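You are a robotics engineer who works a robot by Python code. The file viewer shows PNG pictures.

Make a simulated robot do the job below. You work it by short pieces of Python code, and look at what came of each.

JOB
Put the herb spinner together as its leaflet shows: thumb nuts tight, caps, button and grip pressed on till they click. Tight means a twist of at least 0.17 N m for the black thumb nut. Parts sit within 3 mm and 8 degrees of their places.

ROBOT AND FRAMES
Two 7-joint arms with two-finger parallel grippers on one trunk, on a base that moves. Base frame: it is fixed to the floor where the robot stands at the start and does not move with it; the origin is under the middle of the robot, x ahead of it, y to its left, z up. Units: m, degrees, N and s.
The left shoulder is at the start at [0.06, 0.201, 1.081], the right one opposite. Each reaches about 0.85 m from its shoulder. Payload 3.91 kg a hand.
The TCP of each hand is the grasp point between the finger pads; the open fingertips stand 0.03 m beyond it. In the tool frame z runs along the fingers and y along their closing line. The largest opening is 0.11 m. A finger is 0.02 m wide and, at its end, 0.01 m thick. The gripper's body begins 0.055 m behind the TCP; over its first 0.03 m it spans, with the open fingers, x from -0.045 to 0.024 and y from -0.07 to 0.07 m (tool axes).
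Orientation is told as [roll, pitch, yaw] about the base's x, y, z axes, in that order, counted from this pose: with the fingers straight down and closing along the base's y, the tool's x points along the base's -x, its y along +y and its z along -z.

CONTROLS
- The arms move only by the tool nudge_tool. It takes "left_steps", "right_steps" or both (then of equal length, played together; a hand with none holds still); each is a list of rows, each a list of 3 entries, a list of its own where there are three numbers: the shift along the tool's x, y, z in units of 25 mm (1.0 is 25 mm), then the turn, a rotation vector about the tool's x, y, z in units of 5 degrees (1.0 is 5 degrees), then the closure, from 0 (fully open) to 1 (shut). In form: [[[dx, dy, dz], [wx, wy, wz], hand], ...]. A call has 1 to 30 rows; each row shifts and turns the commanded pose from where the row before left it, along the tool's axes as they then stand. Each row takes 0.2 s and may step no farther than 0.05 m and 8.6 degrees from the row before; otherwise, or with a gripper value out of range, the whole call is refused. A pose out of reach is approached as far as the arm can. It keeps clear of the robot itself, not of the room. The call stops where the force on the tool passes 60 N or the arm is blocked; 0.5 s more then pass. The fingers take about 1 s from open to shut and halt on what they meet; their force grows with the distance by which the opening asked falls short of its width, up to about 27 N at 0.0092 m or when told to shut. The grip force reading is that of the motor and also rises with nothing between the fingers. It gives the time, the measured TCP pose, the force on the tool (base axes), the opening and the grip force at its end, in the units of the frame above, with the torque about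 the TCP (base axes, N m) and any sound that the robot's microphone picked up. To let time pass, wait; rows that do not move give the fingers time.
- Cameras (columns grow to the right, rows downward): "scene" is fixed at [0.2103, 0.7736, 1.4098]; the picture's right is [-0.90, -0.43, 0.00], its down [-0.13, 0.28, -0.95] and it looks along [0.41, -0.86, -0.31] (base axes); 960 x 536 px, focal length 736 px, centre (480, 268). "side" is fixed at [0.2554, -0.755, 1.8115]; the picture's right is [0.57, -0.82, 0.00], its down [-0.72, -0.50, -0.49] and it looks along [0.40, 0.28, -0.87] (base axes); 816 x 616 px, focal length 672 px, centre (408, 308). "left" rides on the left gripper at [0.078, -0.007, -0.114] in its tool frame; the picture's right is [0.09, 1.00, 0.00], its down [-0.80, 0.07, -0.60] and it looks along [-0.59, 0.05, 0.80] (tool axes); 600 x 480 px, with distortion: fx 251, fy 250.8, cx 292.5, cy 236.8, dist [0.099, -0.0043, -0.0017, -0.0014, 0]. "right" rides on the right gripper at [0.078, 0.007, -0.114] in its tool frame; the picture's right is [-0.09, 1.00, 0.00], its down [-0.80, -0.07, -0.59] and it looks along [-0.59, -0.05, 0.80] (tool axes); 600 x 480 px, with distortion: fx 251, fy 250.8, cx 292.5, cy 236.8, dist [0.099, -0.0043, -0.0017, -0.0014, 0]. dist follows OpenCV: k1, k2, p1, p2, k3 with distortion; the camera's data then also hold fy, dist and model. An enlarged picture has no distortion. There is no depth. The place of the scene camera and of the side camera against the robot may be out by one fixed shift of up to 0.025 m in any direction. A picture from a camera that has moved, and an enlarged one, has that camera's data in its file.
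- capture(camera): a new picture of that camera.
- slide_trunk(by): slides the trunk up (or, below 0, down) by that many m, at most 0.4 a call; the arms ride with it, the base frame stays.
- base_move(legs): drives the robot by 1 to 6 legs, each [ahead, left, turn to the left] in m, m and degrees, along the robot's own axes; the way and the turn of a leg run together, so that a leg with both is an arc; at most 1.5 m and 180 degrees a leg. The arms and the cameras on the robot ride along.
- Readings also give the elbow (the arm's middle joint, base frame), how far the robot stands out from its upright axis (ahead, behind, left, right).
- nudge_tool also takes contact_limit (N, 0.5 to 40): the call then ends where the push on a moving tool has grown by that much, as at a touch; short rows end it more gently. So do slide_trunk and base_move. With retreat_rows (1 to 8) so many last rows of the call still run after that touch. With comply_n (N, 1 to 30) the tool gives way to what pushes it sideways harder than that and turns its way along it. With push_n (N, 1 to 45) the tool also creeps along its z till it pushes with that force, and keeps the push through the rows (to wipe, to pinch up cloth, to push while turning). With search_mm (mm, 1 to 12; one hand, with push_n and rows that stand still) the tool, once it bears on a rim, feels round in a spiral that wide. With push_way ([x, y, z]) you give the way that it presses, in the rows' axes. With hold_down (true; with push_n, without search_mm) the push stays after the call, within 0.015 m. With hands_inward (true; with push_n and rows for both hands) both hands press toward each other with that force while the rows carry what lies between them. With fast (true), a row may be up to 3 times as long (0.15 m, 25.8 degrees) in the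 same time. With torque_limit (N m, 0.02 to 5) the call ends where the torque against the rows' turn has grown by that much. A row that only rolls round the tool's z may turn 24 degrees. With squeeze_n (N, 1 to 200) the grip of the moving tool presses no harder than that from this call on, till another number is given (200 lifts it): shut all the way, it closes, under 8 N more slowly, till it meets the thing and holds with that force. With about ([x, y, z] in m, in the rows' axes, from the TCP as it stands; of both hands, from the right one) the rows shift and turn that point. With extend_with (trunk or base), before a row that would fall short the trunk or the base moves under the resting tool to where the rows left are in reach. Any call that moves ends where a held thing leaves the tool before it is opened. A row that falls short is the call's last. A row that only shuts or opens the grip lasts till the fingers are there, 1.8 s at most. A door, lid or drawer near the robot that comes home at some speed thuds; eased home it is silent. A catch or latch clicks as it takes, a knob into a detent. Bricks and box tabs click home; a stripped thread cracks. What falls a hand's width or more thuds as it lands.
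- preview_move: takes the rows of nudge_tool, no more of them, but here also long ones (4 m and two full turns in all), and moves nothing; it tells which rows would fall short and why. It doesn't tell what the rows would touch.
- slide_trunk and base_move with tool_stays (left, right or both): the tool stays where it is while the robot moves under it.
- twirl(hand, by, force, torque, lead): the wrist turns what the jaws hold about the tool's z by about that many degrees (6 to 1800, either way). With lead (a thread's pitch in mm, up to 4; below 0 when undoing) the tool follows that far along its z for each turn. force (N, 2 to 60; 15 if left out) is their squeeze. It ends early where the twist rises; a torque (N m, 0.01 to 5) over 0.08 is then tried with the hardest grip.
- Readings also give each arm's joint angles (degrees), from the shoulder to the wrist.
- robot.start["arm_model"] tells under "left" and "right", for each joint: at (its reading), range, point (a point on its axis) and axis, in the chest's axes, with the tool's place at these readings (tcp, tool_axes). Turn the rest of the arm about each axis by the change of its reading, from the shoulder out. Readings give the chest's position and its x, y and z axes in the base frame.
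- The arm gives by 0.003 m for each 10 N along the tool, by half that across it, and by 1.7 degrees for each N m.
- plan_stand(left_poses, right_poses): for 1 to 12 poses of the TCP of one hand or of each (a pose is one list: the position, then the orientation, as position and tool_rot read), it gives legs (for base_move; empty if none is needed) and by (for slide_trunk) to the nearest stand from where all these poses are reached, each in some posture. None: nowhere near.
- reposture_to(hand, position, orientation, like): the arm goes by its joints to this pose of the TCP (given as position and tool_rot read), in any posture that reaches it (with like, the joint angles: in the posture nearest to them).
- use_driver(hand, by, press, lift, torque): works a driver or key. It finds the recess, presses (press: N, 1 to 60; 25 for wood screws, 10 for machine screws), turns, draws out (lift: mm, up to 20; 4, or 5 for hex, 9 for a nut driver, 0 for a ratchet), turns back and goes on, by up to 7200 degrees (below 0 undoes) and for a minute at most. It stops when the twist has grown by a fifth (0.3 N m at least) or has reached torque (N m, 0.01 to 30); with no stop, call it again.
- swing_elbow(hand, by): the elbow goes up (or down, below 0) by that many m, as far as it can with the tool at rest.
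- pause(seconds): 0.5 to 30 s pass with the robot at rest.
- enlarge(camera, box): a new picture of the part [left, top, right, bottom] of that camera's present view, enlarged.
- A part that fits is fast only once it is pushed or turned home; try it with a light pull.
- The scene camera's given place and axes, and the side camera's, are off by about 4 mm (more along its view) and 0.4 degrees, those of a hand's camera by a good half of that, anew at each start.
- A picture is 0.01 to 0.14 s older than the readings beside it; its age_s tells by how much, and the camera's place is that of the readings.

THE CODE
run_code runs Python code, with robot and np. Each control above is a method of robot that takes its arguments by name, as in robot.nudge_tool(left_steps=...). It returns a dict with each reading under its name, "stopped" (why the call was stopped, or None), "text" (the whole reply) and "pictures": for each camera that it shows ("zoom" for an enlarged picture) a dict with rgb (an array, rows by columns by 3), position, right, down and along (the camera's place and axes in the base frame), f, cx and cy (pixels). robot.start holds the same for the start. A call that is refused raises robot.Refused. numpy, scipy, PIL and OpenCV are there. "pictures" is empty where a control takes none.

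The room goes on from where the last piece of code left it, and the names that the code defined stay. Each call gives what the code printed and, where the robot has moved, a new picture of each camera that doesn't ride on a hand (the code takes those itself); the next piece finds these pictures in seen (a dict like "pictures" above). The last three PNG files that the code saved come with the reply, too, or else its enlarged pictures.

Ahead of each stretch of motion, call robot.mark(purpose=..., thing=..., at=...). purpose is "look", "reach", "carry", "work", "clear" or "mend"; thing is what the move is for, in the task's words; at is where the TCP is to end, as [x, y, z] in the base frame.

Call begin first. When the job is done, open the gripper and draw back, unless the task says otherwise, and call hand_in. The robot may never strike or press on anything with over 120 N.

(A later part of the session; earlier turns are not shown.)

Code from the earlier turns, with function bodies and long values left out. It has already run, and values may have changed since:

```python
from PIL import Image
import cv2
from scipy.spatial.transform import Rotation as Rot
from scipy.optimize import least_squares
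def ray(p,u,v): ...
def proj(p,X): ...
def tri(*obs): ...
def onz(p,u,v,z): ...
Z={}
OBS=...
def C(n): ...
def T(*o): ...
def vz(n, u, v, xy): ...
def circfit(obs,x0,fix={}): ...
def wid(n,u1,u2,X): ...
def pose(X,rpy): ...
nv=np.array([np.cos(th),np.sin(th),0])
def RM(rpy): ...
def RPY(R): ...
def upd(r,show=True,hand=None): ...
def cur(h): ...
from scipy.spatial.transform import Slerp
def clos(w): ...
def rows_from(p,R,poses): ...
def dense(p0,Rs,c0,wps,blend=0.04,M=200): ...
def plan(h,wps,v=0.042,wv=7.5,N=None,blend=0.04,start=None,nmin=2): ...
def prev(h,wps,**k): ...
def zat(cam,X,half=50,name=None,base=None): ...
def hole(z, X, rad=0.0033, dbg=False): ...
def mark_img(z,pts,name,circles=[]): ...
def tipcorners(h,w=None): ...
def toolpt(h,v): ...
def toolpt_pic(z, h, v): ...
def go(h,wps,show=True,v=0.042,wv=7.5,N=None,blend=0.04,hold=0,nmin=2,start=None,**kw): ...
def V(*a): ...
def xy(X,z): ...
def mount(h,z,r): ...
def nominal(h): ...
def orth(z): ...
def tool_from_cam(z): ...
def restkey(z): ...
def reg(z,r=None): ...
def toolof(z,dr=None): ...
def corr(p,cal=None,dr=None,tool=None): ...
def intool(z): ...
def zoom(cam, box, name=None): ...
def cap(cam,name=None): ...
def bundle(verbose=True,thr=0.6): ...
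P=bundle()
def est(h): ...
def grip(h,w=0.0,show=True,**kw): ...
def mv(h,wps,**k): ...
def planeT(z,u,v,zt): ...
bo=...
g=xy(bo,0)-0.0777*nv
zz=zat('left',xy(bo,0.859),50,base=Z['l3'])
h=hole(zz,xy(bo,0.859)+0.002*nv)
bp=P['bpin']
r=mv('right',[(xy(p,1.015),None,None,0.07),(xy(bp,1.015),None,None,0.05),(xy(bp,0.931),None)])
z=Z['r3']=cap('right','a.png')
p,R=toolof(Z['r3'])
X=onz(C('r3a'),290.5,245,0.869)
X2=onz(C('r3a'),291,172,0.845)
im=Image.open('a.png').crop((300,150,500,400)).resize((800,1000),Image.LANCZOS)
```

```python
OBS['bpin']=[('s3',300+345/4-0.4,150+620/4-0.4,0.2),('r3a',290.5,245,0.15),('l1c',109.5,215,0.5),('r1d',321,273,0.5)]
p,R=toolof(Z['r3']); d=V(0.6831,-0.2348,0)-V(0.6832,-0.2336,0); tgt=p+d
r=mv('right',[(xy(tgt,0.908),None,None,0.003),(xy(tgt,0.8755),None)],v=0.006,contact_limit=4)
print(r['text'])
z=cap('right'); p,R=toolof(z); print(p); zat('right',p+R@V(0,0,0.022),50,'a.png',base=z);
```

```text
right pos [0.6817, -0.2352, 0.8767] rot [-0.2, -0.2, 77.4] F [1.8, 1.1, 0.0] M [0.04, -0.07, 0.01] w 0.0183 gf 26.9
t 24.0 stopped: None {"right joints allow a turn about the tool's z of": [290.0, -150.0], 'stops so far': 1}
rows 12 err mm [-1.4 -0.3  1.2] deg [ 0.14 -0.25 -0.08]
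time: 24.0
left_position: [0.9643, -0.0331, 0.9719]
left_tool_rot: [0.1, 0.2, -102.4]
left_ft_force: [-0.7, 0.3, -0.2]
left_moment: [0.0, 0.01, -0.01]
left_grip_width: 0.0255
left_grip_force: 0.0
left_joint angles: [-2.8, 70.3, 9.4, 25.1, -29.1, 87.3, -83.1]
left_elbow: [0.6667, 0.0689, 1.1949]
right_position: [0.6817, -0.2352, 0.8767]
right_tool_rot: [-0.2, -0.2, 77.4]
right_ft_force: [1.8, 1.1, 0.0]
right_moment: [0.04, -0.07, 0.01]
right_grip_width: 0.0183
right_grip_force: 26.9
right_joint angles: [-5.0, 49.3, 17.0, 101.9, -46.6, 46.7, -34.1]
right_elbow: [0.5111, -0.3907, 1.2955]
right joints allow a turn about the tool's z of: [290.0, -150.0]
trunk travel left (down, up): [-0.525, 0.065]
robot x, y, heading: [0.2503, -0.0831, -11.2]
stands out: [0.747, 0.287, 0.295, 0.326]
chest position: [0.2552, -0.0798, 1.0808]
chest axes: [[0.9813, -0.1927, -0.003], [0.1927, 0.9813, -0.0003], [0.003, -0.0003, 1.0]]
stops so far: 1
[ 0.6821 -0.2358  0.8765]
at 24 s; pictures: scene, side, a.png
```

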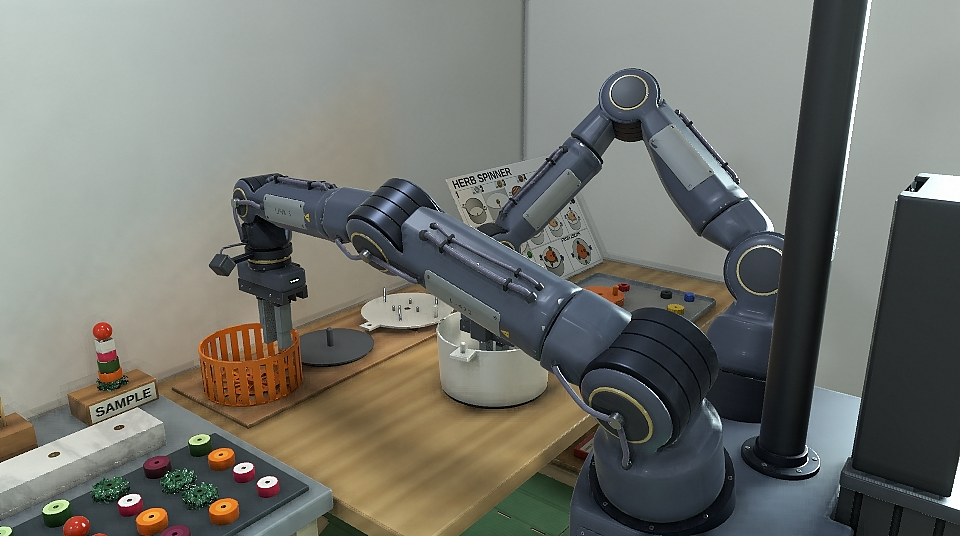

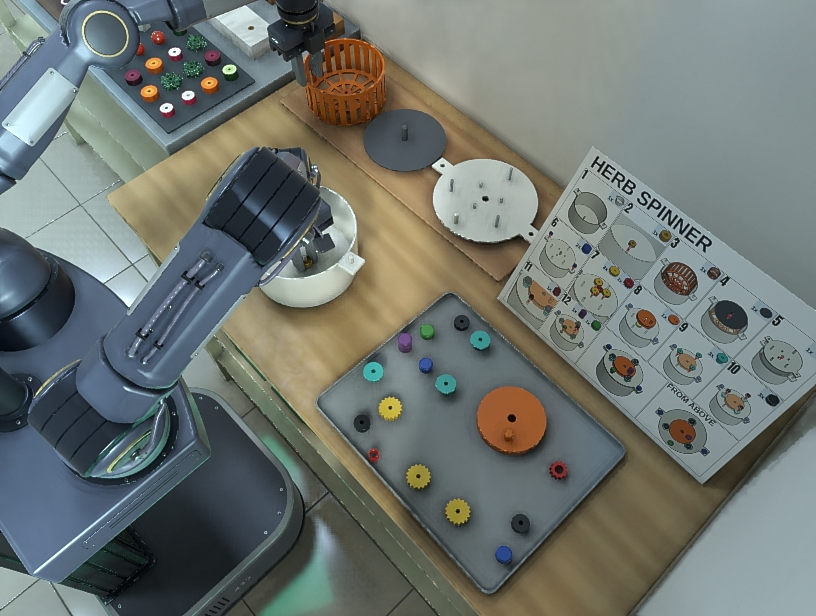

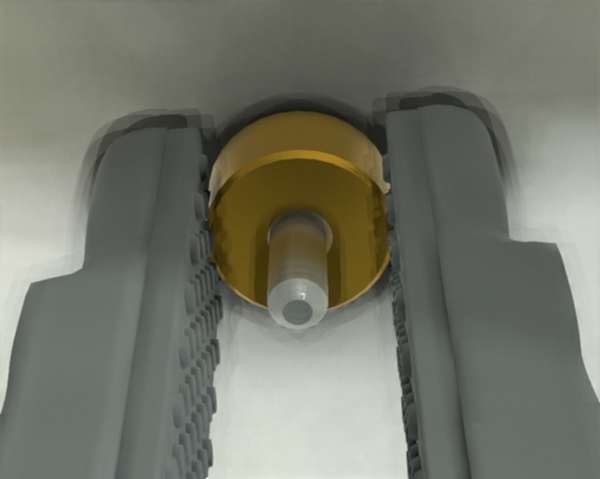

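```python
robot.mark(purpose="clear",thing="brass bush",at=[0.79,-0.46,1.02])
grip('right',0.030,show=False)
p,R=est('right')
r=mv('right',[(xy(p,1.03),None,None,0.04),(V(0.79,-0.46,1.03),[0,0,78.7],clos(0.026))])
zoom('side',[240,205,376,307],'a.png')
# basket, as the left camera sees it
z=Z['l4']=cap('left'); p,R=toolof(z); zz=Z['l4c']=zat('left',xy(bo,0.859),50,base=z); h=hole(zz,xy(bo,0.859)+0.002*nv)
hub=onz(corr(zz),h[0],h[1],0.8588); print('hub',hub,'tool',p, R.T@(hub-p))
Z['l4a']=zat('left',xy(g,0.9247),70,base=z); mark_img(Z['l4a'],[],'b.png',[(xy(hub,0.9248),0.08),(xy(hub,0.9248),0.0765)])
mark_img(z,[],'c.png',[(xy(hub,0.9248),0.08)])
```

```text
right pos [0.789, -0.4582, 1.0318] rot [0.0, -0.1, 78.9] F [0.4, 0.1, 0.5] M [0.0, -0.03, -0.01] w 0.0258 gf 0.0
t 27.9 stopped: None {"right joints allow a turn about the tool's z of": [290.0, -100.0], 'stops so far': 1}
rows 12 err mm [-1.   1.8  1.8] deg [ 0.1  -0.02  0.2 ]
hub [ 1.0413 -0.0519  0.8588] tool [ 0.964  -0.034   0.9721] [-0.0014  0.0791  0.1135]
at 28 s; pictures: scene, side, a.png, b.png, c.png
```

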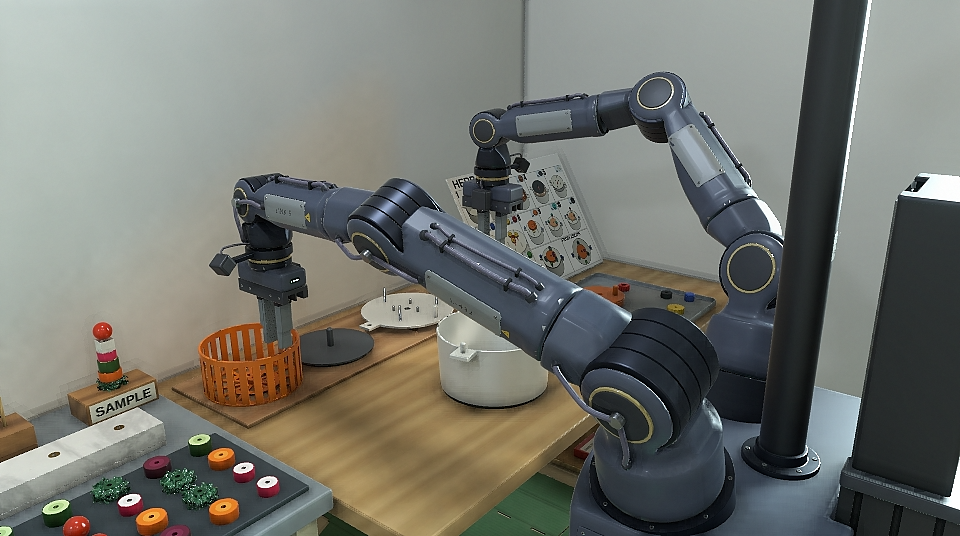

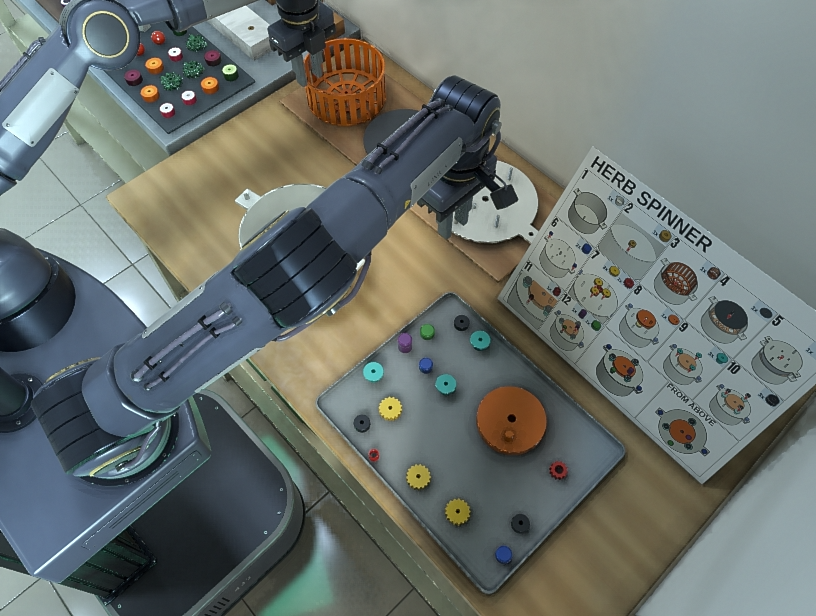

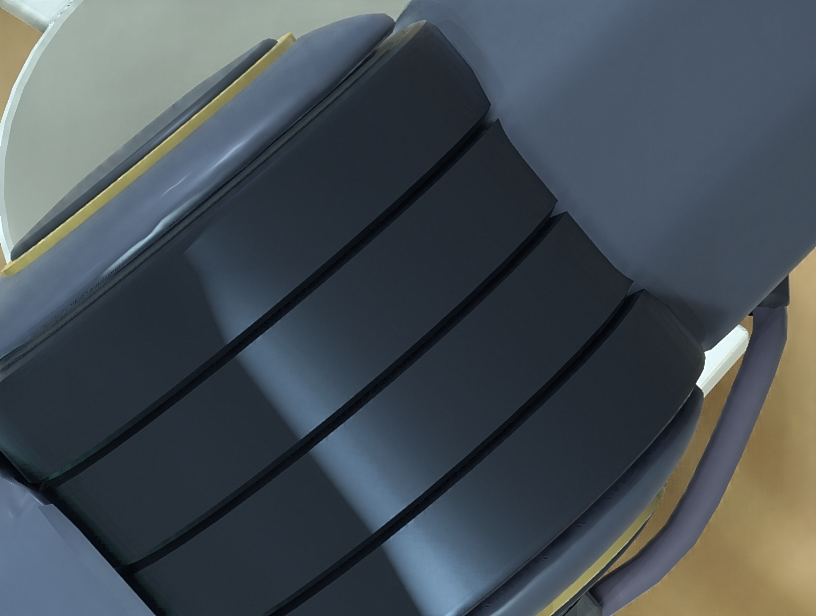

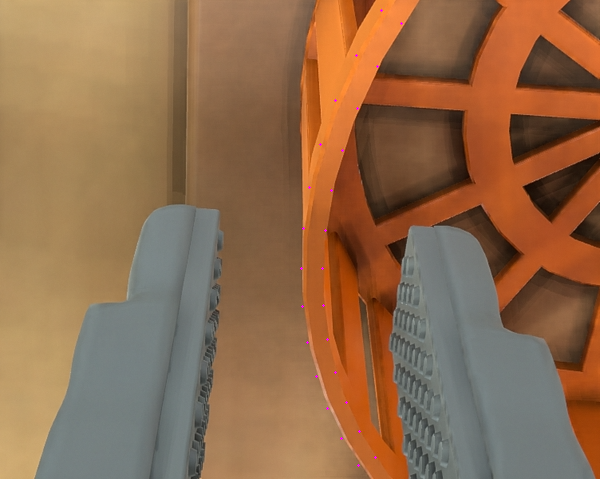

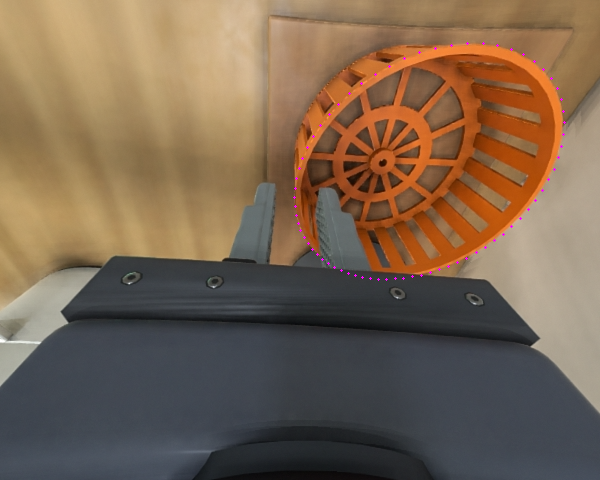

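```python
p,R=toolof(Z['l4']); Rb=RM([0,0,-102.6]); g=xy(hub,0.9425)-0.0777*Rb[:,1]
robot.mark(purpose="reach",thing="basket",at=[float(x) for x in g])
r=mv('left',[(g,Rb)],v=0.012)
r=grip('left')
z=Z['l5']=cap('left'); p,R=toolof(z); zz=Z['l5c']=zat('left',hub,50,'a.png',base=z); h=hole(zz,hub); print(h)
hub5=onz(corr(zz),h[0],h[1],0.8588); print('hub',hub5,'tool',p,R.T@(hub5-p))
zat('left',p+R@V(0,0,0.02),50,'b.png',base=z);
```

```text
left pos [0.9658, -0.0366, 0.9448] rot [-0.2, -0.4, -102.8] F [0.4, 0.0, -0.1] M [0.01, 0.01, 0.0] w 0.0255 gf 0.0
t 29.3 stopped: None {"left joints allow a turn about the tool's z of": [90.0, -260.0], 'stops so far': 1}
rows 5 err mm [ 0.3 -1.6  2.3] deg [-0.35  0.28 -0.2 ]
left pos [0.9659, -0.0346, 0.9435] rot [-0.2, -0.4, -102.8] F [0.2, 0.7, 0.7] M [0.0, -0.01, 0.01] w 0.0039 gf 27.0
t 30.0 stopped: None {'left_mean force': [0.09, 0.09, -0.04], 'right_mean force': [0.1, 0.14, 0.12], "left joints allow a turn about the tool's z of": [90.0, -260.0], 'stops so far': 1}
(311.59919154228857, 243.4661069651741, np.float64(3.520164262478342))
hub [ 1.0419 -0.0531  0.8588] tool [ 0.966  -0.0353  0.9437] [0.0001 0.0782 0.0847]
at 30 s; pictures: scene, side, a.png, b.png
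```

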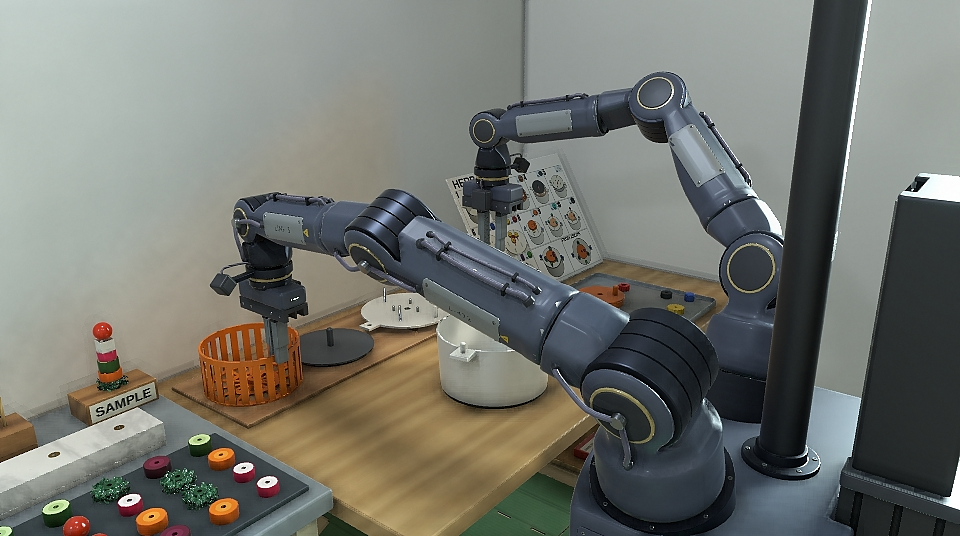

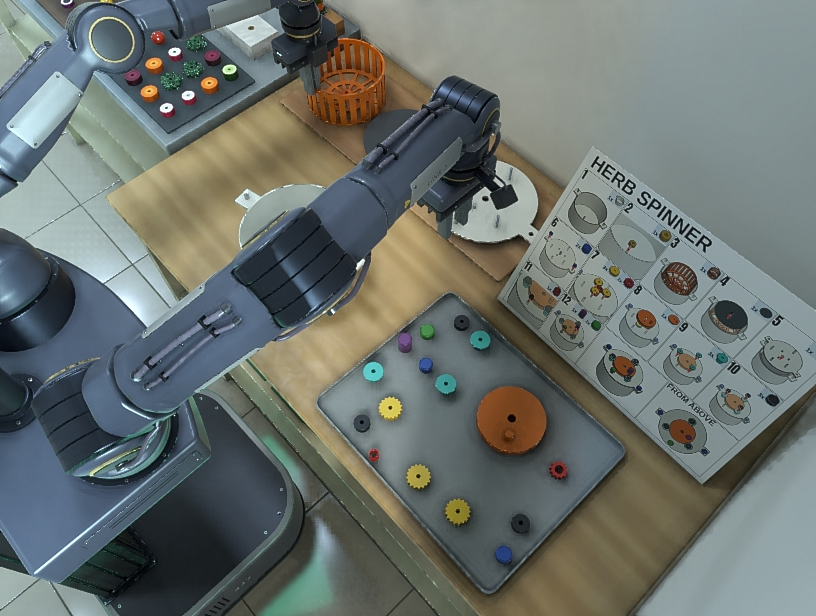

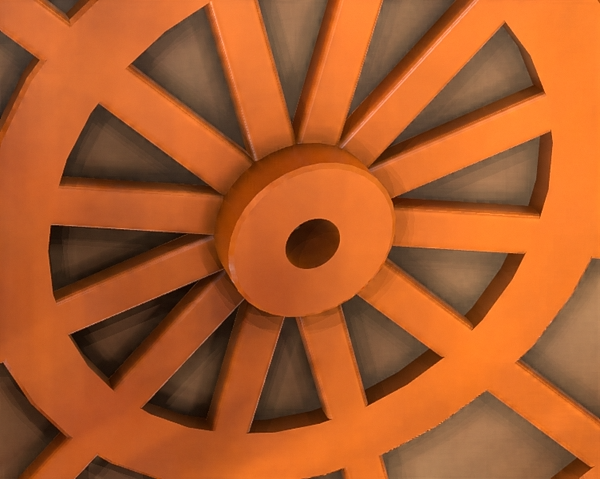

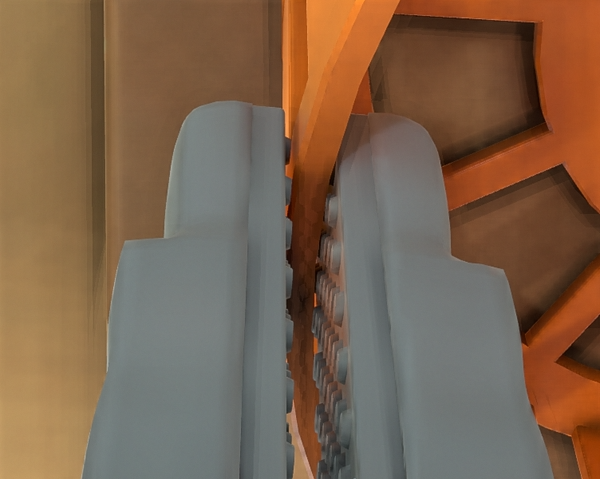

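```python
p,R=toolof(Z['l5']); hubT=R.T@(hub5-p); Rb=R.copy()
BC=V(0.682,-0.2352,0)
t=xy(BC-(Rb@hubT),1.0)
robot.mark(purpose="carry",thing="basket",at=[float(t[0]),float(t[1]),0.955])
wps=[(p+V(-0.004,0.001,0.045),Rb,None,0.025),(V(0.80,-0.095,1.085),None,None,0.06),(xy(t,1.085),None,None,0.03),(t,None)]
print(prev('left',wps))
r=mv('left',wps,v=0.036)
z=Z['l6']=cap('left','a.png'); p,R=toolof(z); print(p)
zz=Z['l6c']=zat('left',p+R@hubT,50,base=z); h=hole(zz,p+R@hubT); print(h,planeT(zz,h[0],h[1],hubT[2]),hubT)
mark_img(zz,[xy(BC,0.869)],'b.png',[(xy(BC,0.8545),0.01)])
zoom('scene',[415,240,585,410],'c.png');
```

```text
(15, 'every row is in reach')
left pos [0.6038, -0.2177, 0.9998] rot [-0.2, -0.4, -102.9] F [0.5, -0.2, -1.3] M [0.03, 0.11, 0.0] w 0.0035 gf 27.2
t 33.9 stopped: None {"left joints allow a turn about the tool's z of": [170.0, -270.0], 'stops so far': 1}
rows 17 err mm [-2.3 -0.3 -0.2] deg [ 0.04  0.06 -0.06]
[ 0.6035 -0.2185  0.9998]
(296.38667303558634, 232.91529336836237, np.float64(3.489455602849096)) [0.0007 0.0767 0.0847] [0.0001 0.0782 0.0847]
at 34 s; pictures: scene, side, a.png, b.png, c.png
```

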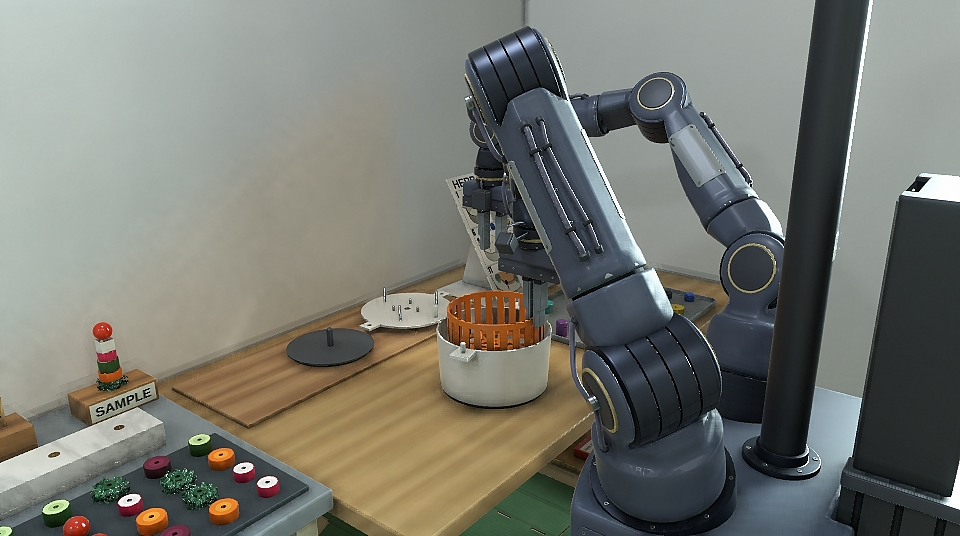

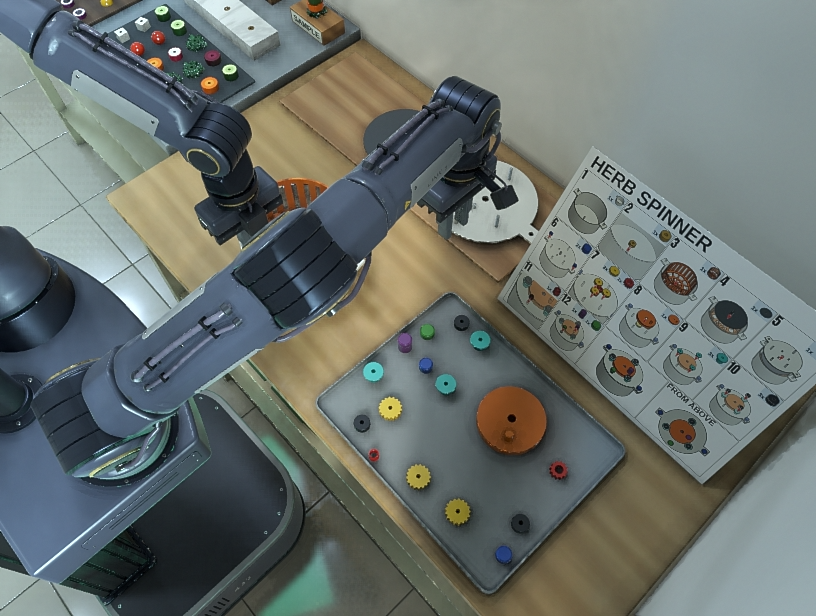

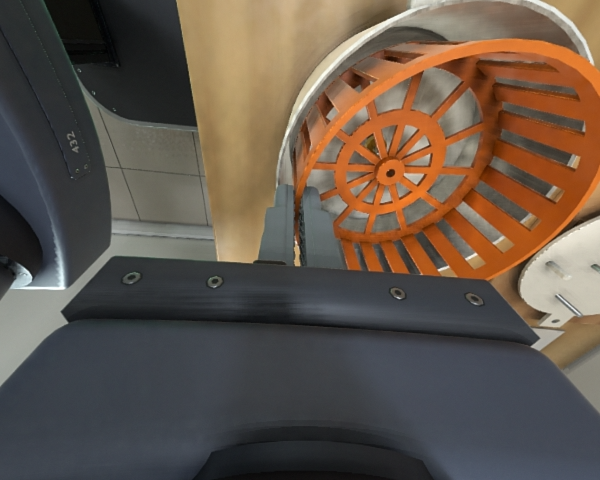

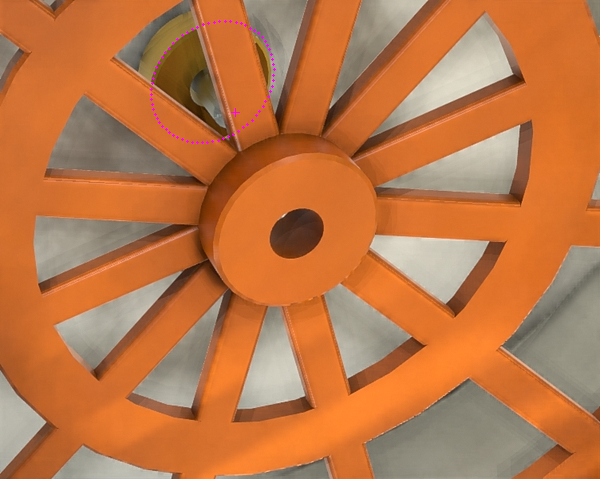

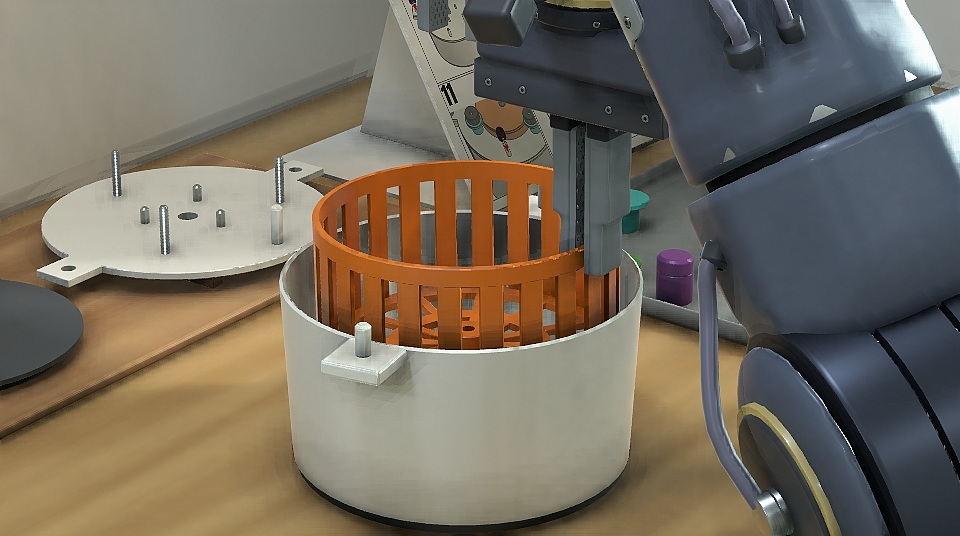

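```python
p,R=toolof(Z['l6']); pin=onz(C('l6c'),210,83,0.8545); hb=p+R@V(0.0002,0.077,0.097); d=xy(pin-hb,0); print(pin,hb,d)
t=p+d
r=mv('left',[(xy(t,0.985),None,None,0.004),(xy(t,0.9575),None)],v=0.005,contact_limit=3)
z=Z['l7']=cap('left'); p,R=toolof(z); print(p)
zat('left',p+R@hubT,50,'a.png',base=z); zat('left',p+R@V(0,-0.005,0.02),50,'b.png',base=z); zoom('scene',[415,260,585,410],'c.png');
```

```text
[ 0.6817 -0.2351  0.8545] [ 0.6781 -0.236   0.9025] [0.0036 0.0009 0.    ]
left pos [0.6072, -0.2171, 0.9593] rot [0.1, -0.4, -102.9] F [-0.2, -0.5, -1.4] M [0.0, 0.09, -0.02] w 0.0035 gf 26.7
t 36.7 stopped: stopped in row 11 (left hand): the force on the tool changed by as much as was asked; the commanded pose now lies on the row's line, as far along as the tool got {"left joints allow a turn about the tool's z of": [170.0, -270.0], 'stops so far': 1, 'stopped in row 11 (left hand)': "the force on the tool changed by as much as was asked; the commanded pose now lies on the row's line, as far along as the tool got"}
rows 11 err mm [0.1 0.5 1.8] deg [-0.07 -0.3  -0.02]
[ 0.6074 -0.2173  0.9597]
at 37 s; pictures: scene, side, a.png, b.png, c.png
```

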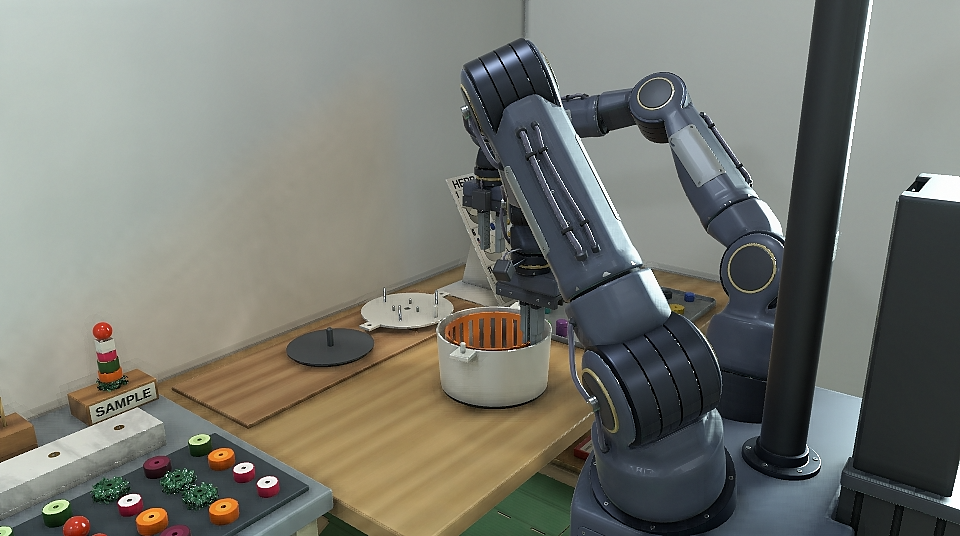

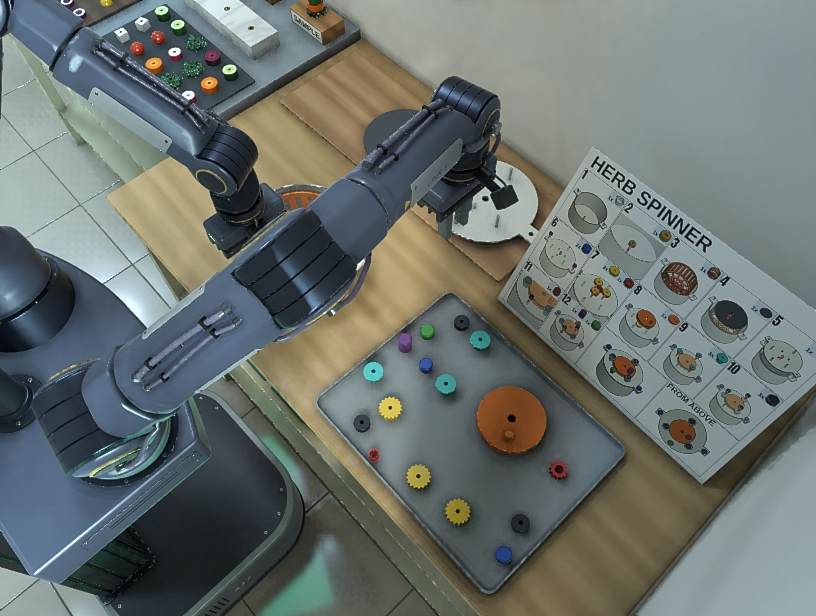

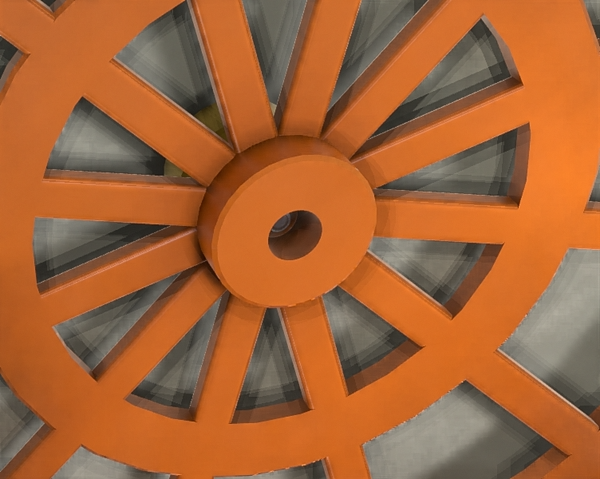

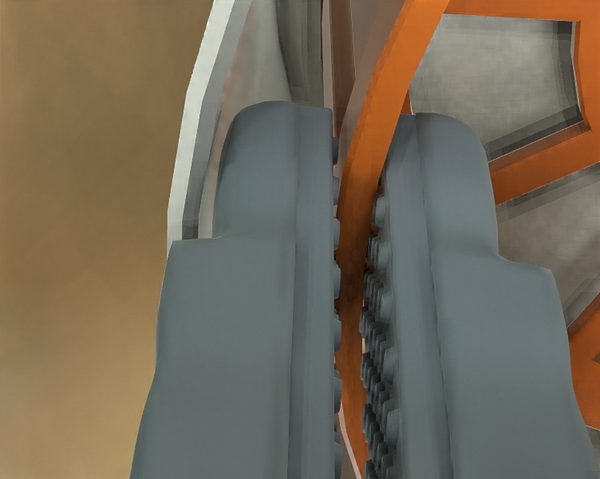

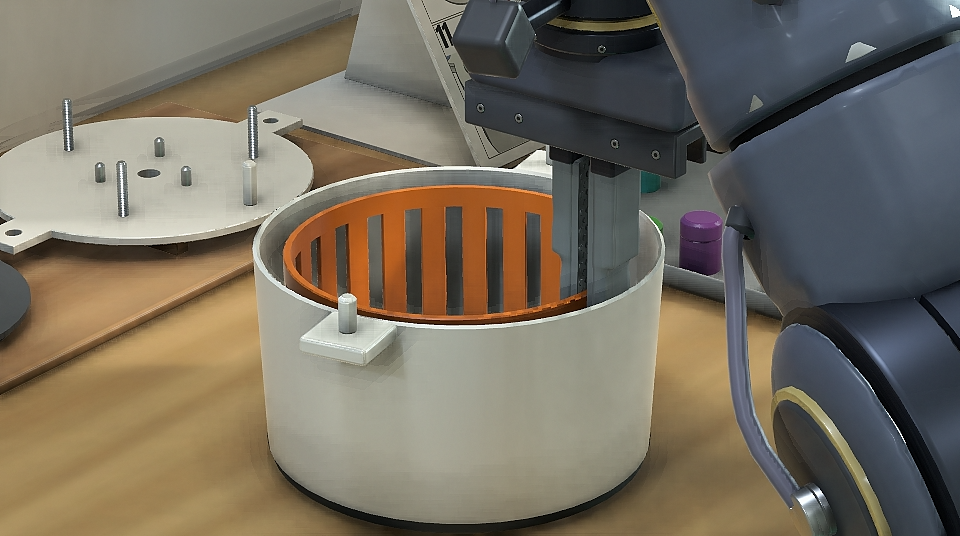

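```python
p,R=toolof(Z['l7'])
r=mv('left',[(xy(p,0.9535),None)],v=0.003,contact_limit=4)
if r['left_position'][2]<0.957:
    robot.mark(purpose="clear",thing="basket",at=[float(p[0]),float(p[1]),1.0])
    r=grip('left',0.0078)
z=Z['l8']=cap('left'); p,R=toolof(z); print(p)
zat('left',p+R@hubT,50,'a.png',base=z); zat('left',p+R@V(0,-0.005,0.02),50,'b.png',base=z); zoom('scene',[415,260,585,410],'c.png');
```

```text
left pos [0.6066, -0.2169, 0.9546] rot [0.2, -0.5, -102.9] F [1.6, -0.7, 1.3] M [-0.1, 0.11, -0.03] w 0.0035 gf 26.9
t 37.9 stopped: None {"left joints allow a turn about the tool's z of": [170.0, -270.0], 'stops so far': 1}
rows 4 err mm [-0.8  0.4  1.1] deg [-0.09 -0.04 -0.01]
left pos [0.6078, -0.2161, 0.9538] rot [-0.2, -0.2, -103.1] F [-1.4, -0.3, 0.7] M [0.05, 0.0, -0.04] w 0.0071 gf 0.2
t 38.9 stopped: None {'left_mean force': [0.54, -1.19, 0.01], 'right_mean force': [-0.24, -0.04, -0.02], "left joints allow a turn about the tool's z of": [170.0, -270.0], 'stops so far': 1}
[ 0.6074 -0.216   0.9533]
at 39 s; pictures: scene, side, a.png, b.png, c.png
```

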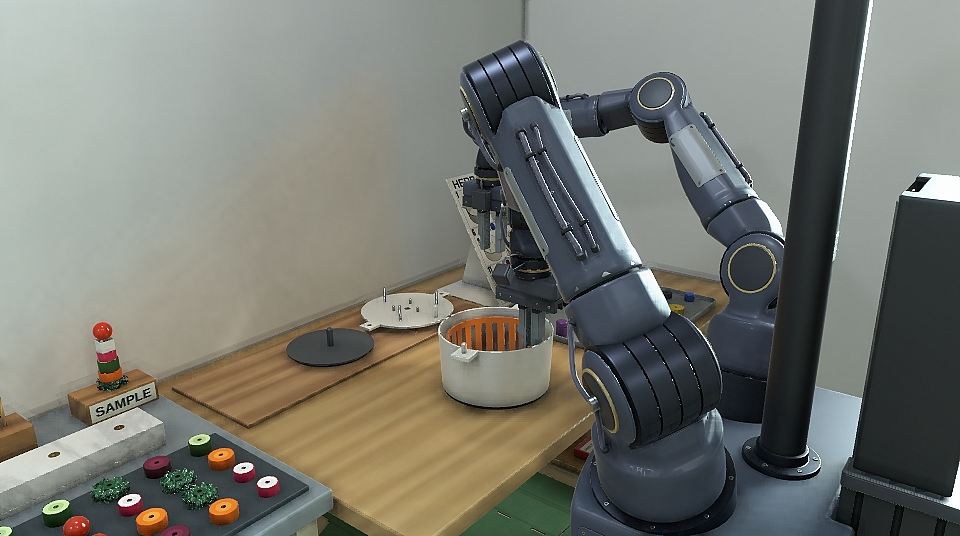

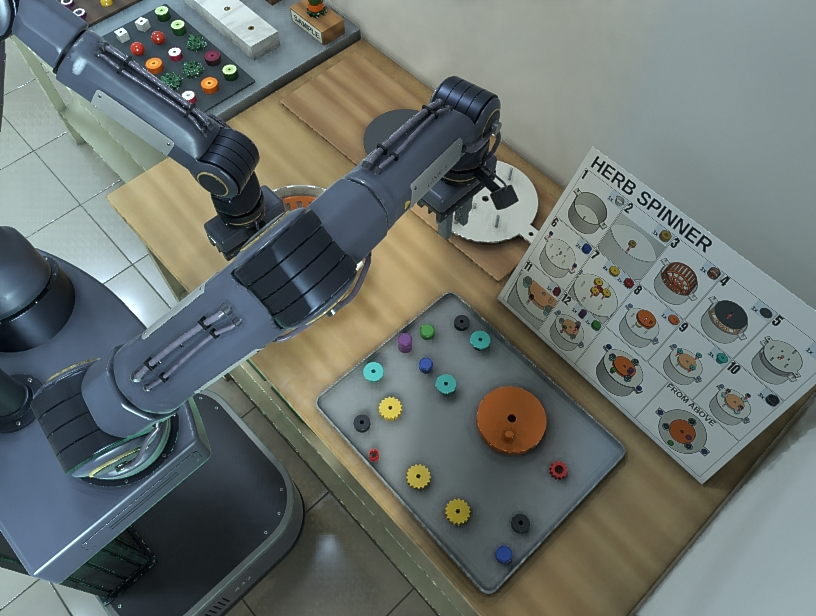

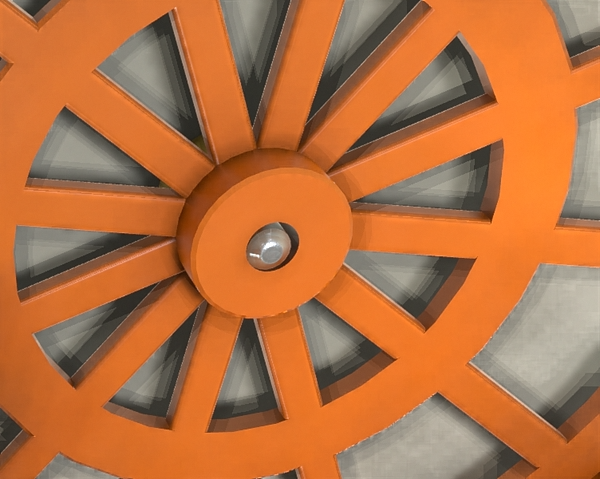

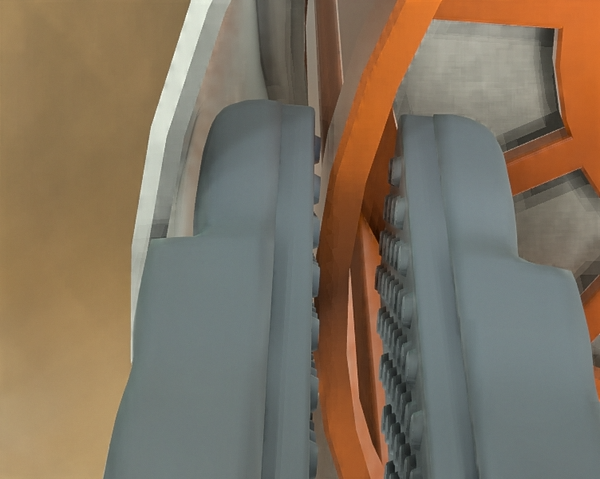

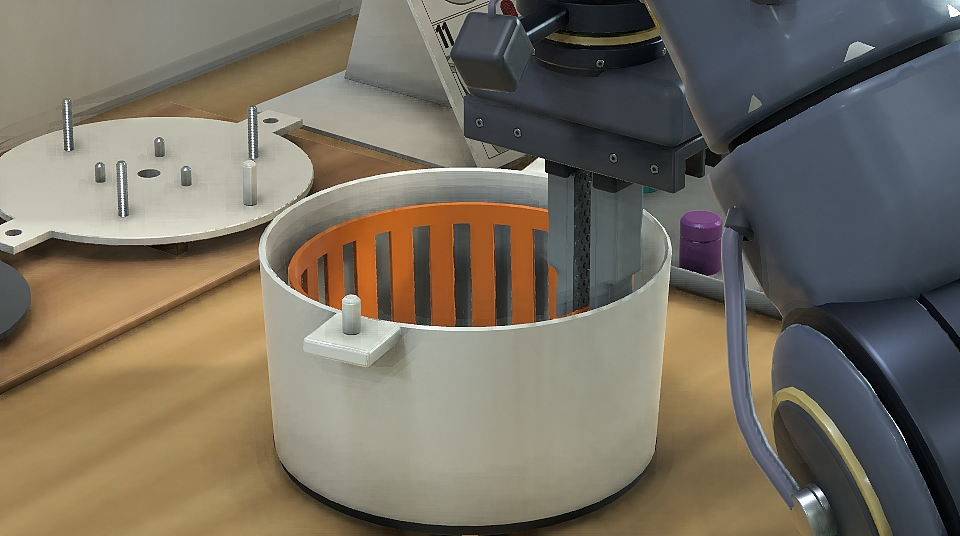

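```python
p,R=toolof(Z['l8']); Rd=RM([0,-28,-26]); sh=V(1.007,-0.219,0.876); gd=sh-Rd@V(0,0,0.0166); print(gd)
up=p-0.0007*R[:,1]
r=mv('left',[(xy(up,0.985),None)],v=0.012)
robot.mark(purpose="reach",thing="disc",at=[float(x) for x in gd])
wps=[(xy(p,1.03),None,None,0.03),(V(0.80,-0.215,1.03),Slerp([0,1],Rot.from_matrix([R,Rd]))(0.65).as_matrix(),clos(0.03),0.06),(gd+V(-0.012,0.006,0.055),Rd,None,0.02),(gd+V(-0.004,0.002,0.036),None)]
print(prev('left',wps))
r=mv('left',wps); print(r['left_joint angles'])
z=Z['l9']=cap('left','a.png'); Z['l9a']=zat('left',sh,50,base=z); mark_img(Z['l9a'],[xy(sh,0.891),xy(sh,0.8565)],'b.png')
Z['c9']=zoom('scene',[415,280,585,410],'c.png');
```

```text
[ 1.     -0.2156  0.8907]
left pos [0.6066, -0.2163, 0.9845] rot [-0.2, -0.2, -103.0] F [-0.5, -0.2, -0.7] M [0.02, -0.02, 0.02] w 0.007 gf 0.1
t 40.3 stopped: None {"left joints allow a turn about the tool's z of": [170.0, -270.0], 'stops so far': 1}
rows 5 err mm [-0.1 -0.5 -0.5] deg [-0.06  0.    0.02]
(16, 'every row is in reach')
left pos [0.995, -0.2082, 0.9275] rot [-0.2, -27.9, -25.7] F [0.3, 1.1, 0.1] M [0.01, 0.0, -0.01] w 0.03 gf 0.1
t 43.8 stopped: None {"left joints allow a turn about the tool's z of": [190.0, -180.0], 'stops so far': 1}
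rows 16 err mm [-1.   5.4  0.8] deg [-0.12  0.17  0.21]
[-16.3, 75.9, -4.6, 34.7, -18.3, 47.3, 6.4]
at 44 s; pictures: scene, side, a.png, b.png, c.png
```

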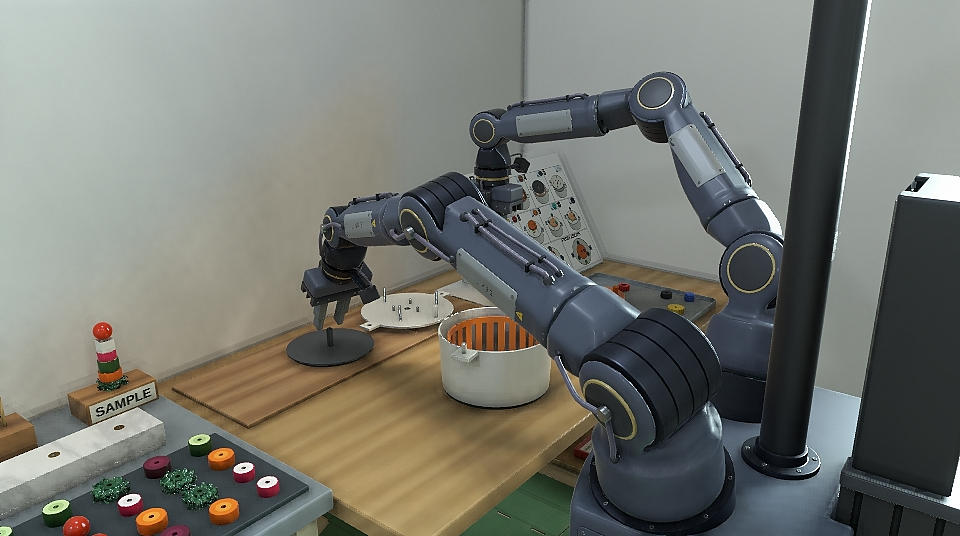

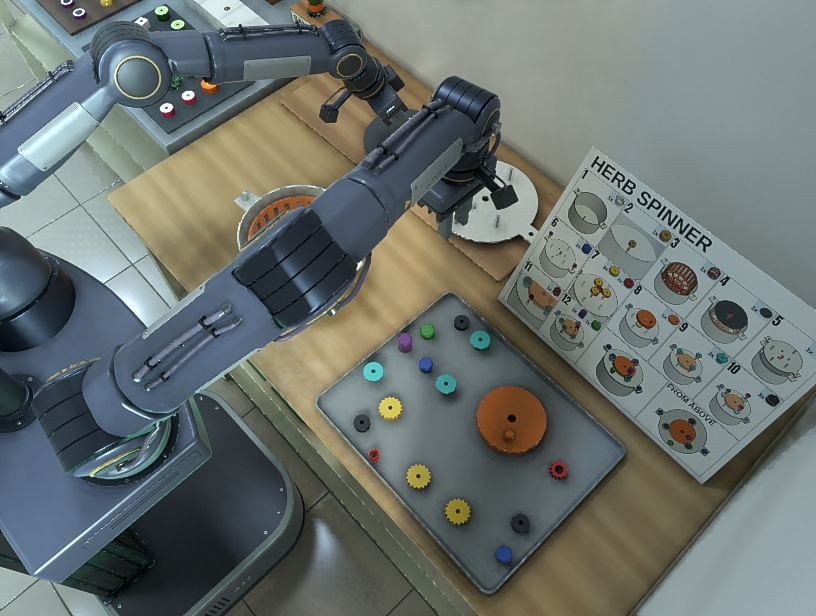

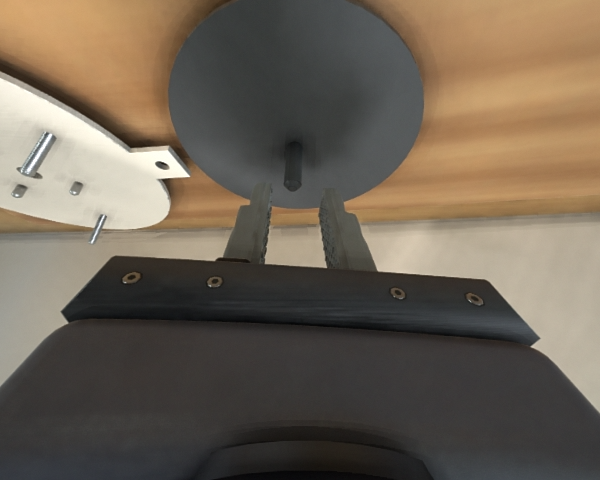

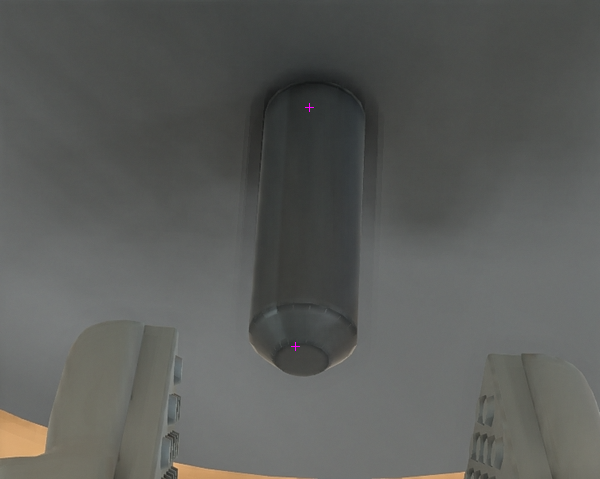

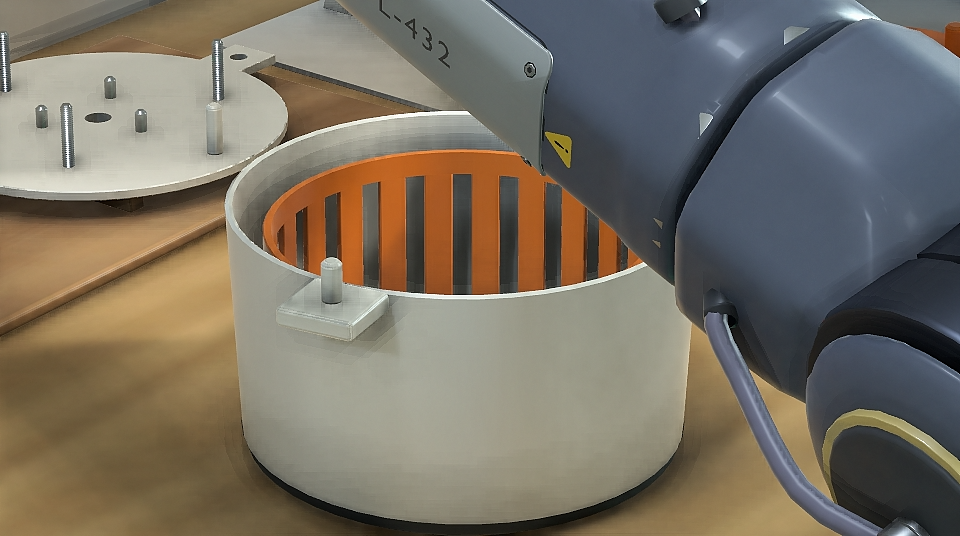

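```python
from scipy.ndimage import map_coordinates
def edgepts(z,c,r_,Rm=np.eye(3),ang=None,win=0.003,sign=0,q=None,minmag=12):
    q=corr(z) if q is None else q; im=cv2.GaussianBlur(z['rgb'].astype(np.float32),(0,0),0.8); H,W=im.shape[:2]
    ang=np.arange(0,360,3.) if ang is None else ang; out=[]
    for a in np.radians(ang):
        e=Rm@V(np.cos(a),np.sin(a),0); uv0=proj(q,c+(r_-win)*e); uv1=proj(q,c+(r_+win)*e); L=np.linalg.norm(uv1-uv0)
        if min(uv0.min(),uv1.min())<2 or max(uv0[0],uv1[0])>W-3 or max(uv0[1],uv1[1])>H-3 or L<2: continue
        s=np.linspace(0,1,int(L*4)+3); pts=uv0+(uv1-uv0)*s[:,None]
        val=np.stack([map_coordinates(im[...,k],[pts[:,1],pts[:,0]],order=1) for k in range(3)],1)
        g_=np.gradient(val,axis=0)*(len(s)-1)/L; m=np.linalg.norm(g_,axis=1) if sign==0 else sign*g_.mean(1)*1.73
        i=np.argmax(m)
        if m[i]<minmag or i<2 or i>len(s)-3: continue
        w_=np.clip(m-0.6*m[i],0,None)*(np.abs(np.arange(len(s))-i)<8); out.append((pts*w_[:,None]).sum(0)/w_.sum())
    return np.array(out)
def cfit(obs,x0,fix={}):
    keys=['x','y','z','r']; free=[i for i,k in enumerate(keys) if k not in fix]; x0=np.array(x0,float)
    for k in fix: x0[keys.index(k)]=fix[k]
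    rays=[ray(q,u,v) for q,pts in obs for u,v in pts]; O=np.array([r_[0] for r_ in rays]); Dd=np.array([r_[1] for r_ in rays])
    def res(y):
        x=x0.copy(); x[free]=y; X=O+Dd*((x[2]-O[:,2])/Dd[:,2])[:,None]
        return (np.linalg.norm(X[:,:2]-x[:2],axis=1)-x[3])*1000
    s=least_squares(res,x0[free],x_scale=0.001,loss='cauchy',f_scale=0.4); x=x0.copy(); x[free]=s.x
    return x,round(float(np.median(np.abs(s.fun))),2),int((np.abs(s.fun)<0.8).sum()),len(s.fun)
e=edgepts(Z['l9'],V(1.008,-0.218,0.8565),0.08,win=0.005)
print(cfit([(C('l9'),e)],[1.008,-0.218,0.8565,0.08],{'r':0.08}),cfit([(C('l9'),e)],[1.008,-0.218,0.8565,0.08],{'z':0.8565}))
print(onz(C('l9a'),300.5,360,0.8915),T(('l9a',300.5,360),('c_lid',199.5,278)),T(('l9a',300.5,360),('s_bask',530,394)))
print(toolof(Z['l9'])[0])
Z['c9d']=zoom('scene',[275,295,400,375],'a.png')
```

```text
(array([ 1.0086, -0.2192,  0.8561,  0.08  ]), 0.1, 74, 75) (array([ 1.0082, -0.2191,  0.8565,  0.0798]), 0.1, 74, 75)
[ 1.0089 -0.2191  0.8915] (array([ 1.0049, -0.218 ,  0.8929]), [1.4075990397423441, 1.4075990397425018]) (array([ 1.006 , -0.2187,  0.892 ]), [1.4754209208325684, 1.4754209208327516])
[ 0.9953 -0.2093  0.9275]
at 44 s; pictures: a.png
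```

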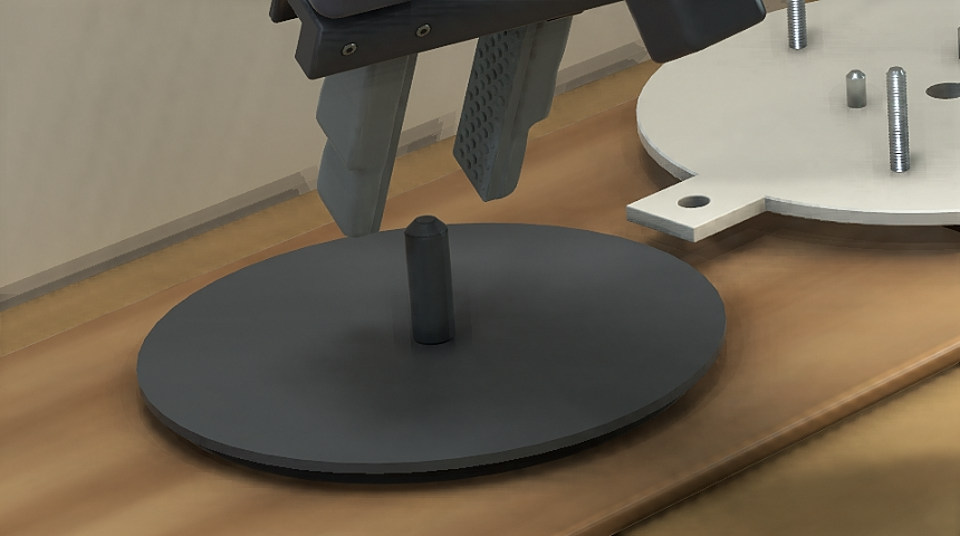

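```python
sh=V(1.0086,-0.2192,0.876); gd=sh-Rd@V(0,0,0.0166)
r=mv('left',[(gd+V(0,0,0.018),Rd,None,0.01),(gd,None)],v=0.012)
r=grip('left')
z=Z['l10']=cap('left','a.png'); p,R=toolof(z)
e=edgepts(z,V(1.0086,-0.2192,0.8561),0.08,win=0.005); f=cfit([(corr(z),e)],[1.008,-0.218,0.8565,0.08],{'r':0.08}); print(f,p)
discT=R.T@(f[0][:3]-p); discN=R.T@V(0,0,1); print(discT,discN)
zat('left',sh,50,'b.png',base=z); zoom('scene',[275,295,400,375],'c.png');
```

```text
left pos [1.0032, -0.2174, 0.8921] rot [0.2, -28.2, -26.0] F [-0.2, 0.6, 0.7] M [0.01, -0.02, 0.01] w 0.03 gf 0.1
t 45.2 stopped: None {"left joints allow a turn about the tool's z of": [180.0, -180.0], 'stops so far': 1}
rows 6 err mm [ 1.6 -1.6  1.4] deg [ 0.07 -0.26  0.09]
left pos [1.0026, -0.2183, 0.8926] rot [0.1, -28.2, -26.0] F [-0.1, -0.6, 0.9] M [0.01, 0.03, -0.01] w 0.0115 gf 27.4
t 46.0 stopped: None {'left_mean force': [0.0, 0.1, 0.0], 'right_mean force': [0.12, 0.04, -0.08], "left joints allow a turn about the tool's z of": [180.0, -180.0], 'stops so far': 1}
(array([ 1.0067, -0.2216,  0.8561,  0.08  ]), 0.12, 76, 78) [ 1.0023 -0.2192  0.8921]
[ 0.0126 -0.0003  0.034 ] [-0.4727  0.0025 -0.8812]
at 46 s; pictures: scene, side, a.png, b.png, c.png
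```

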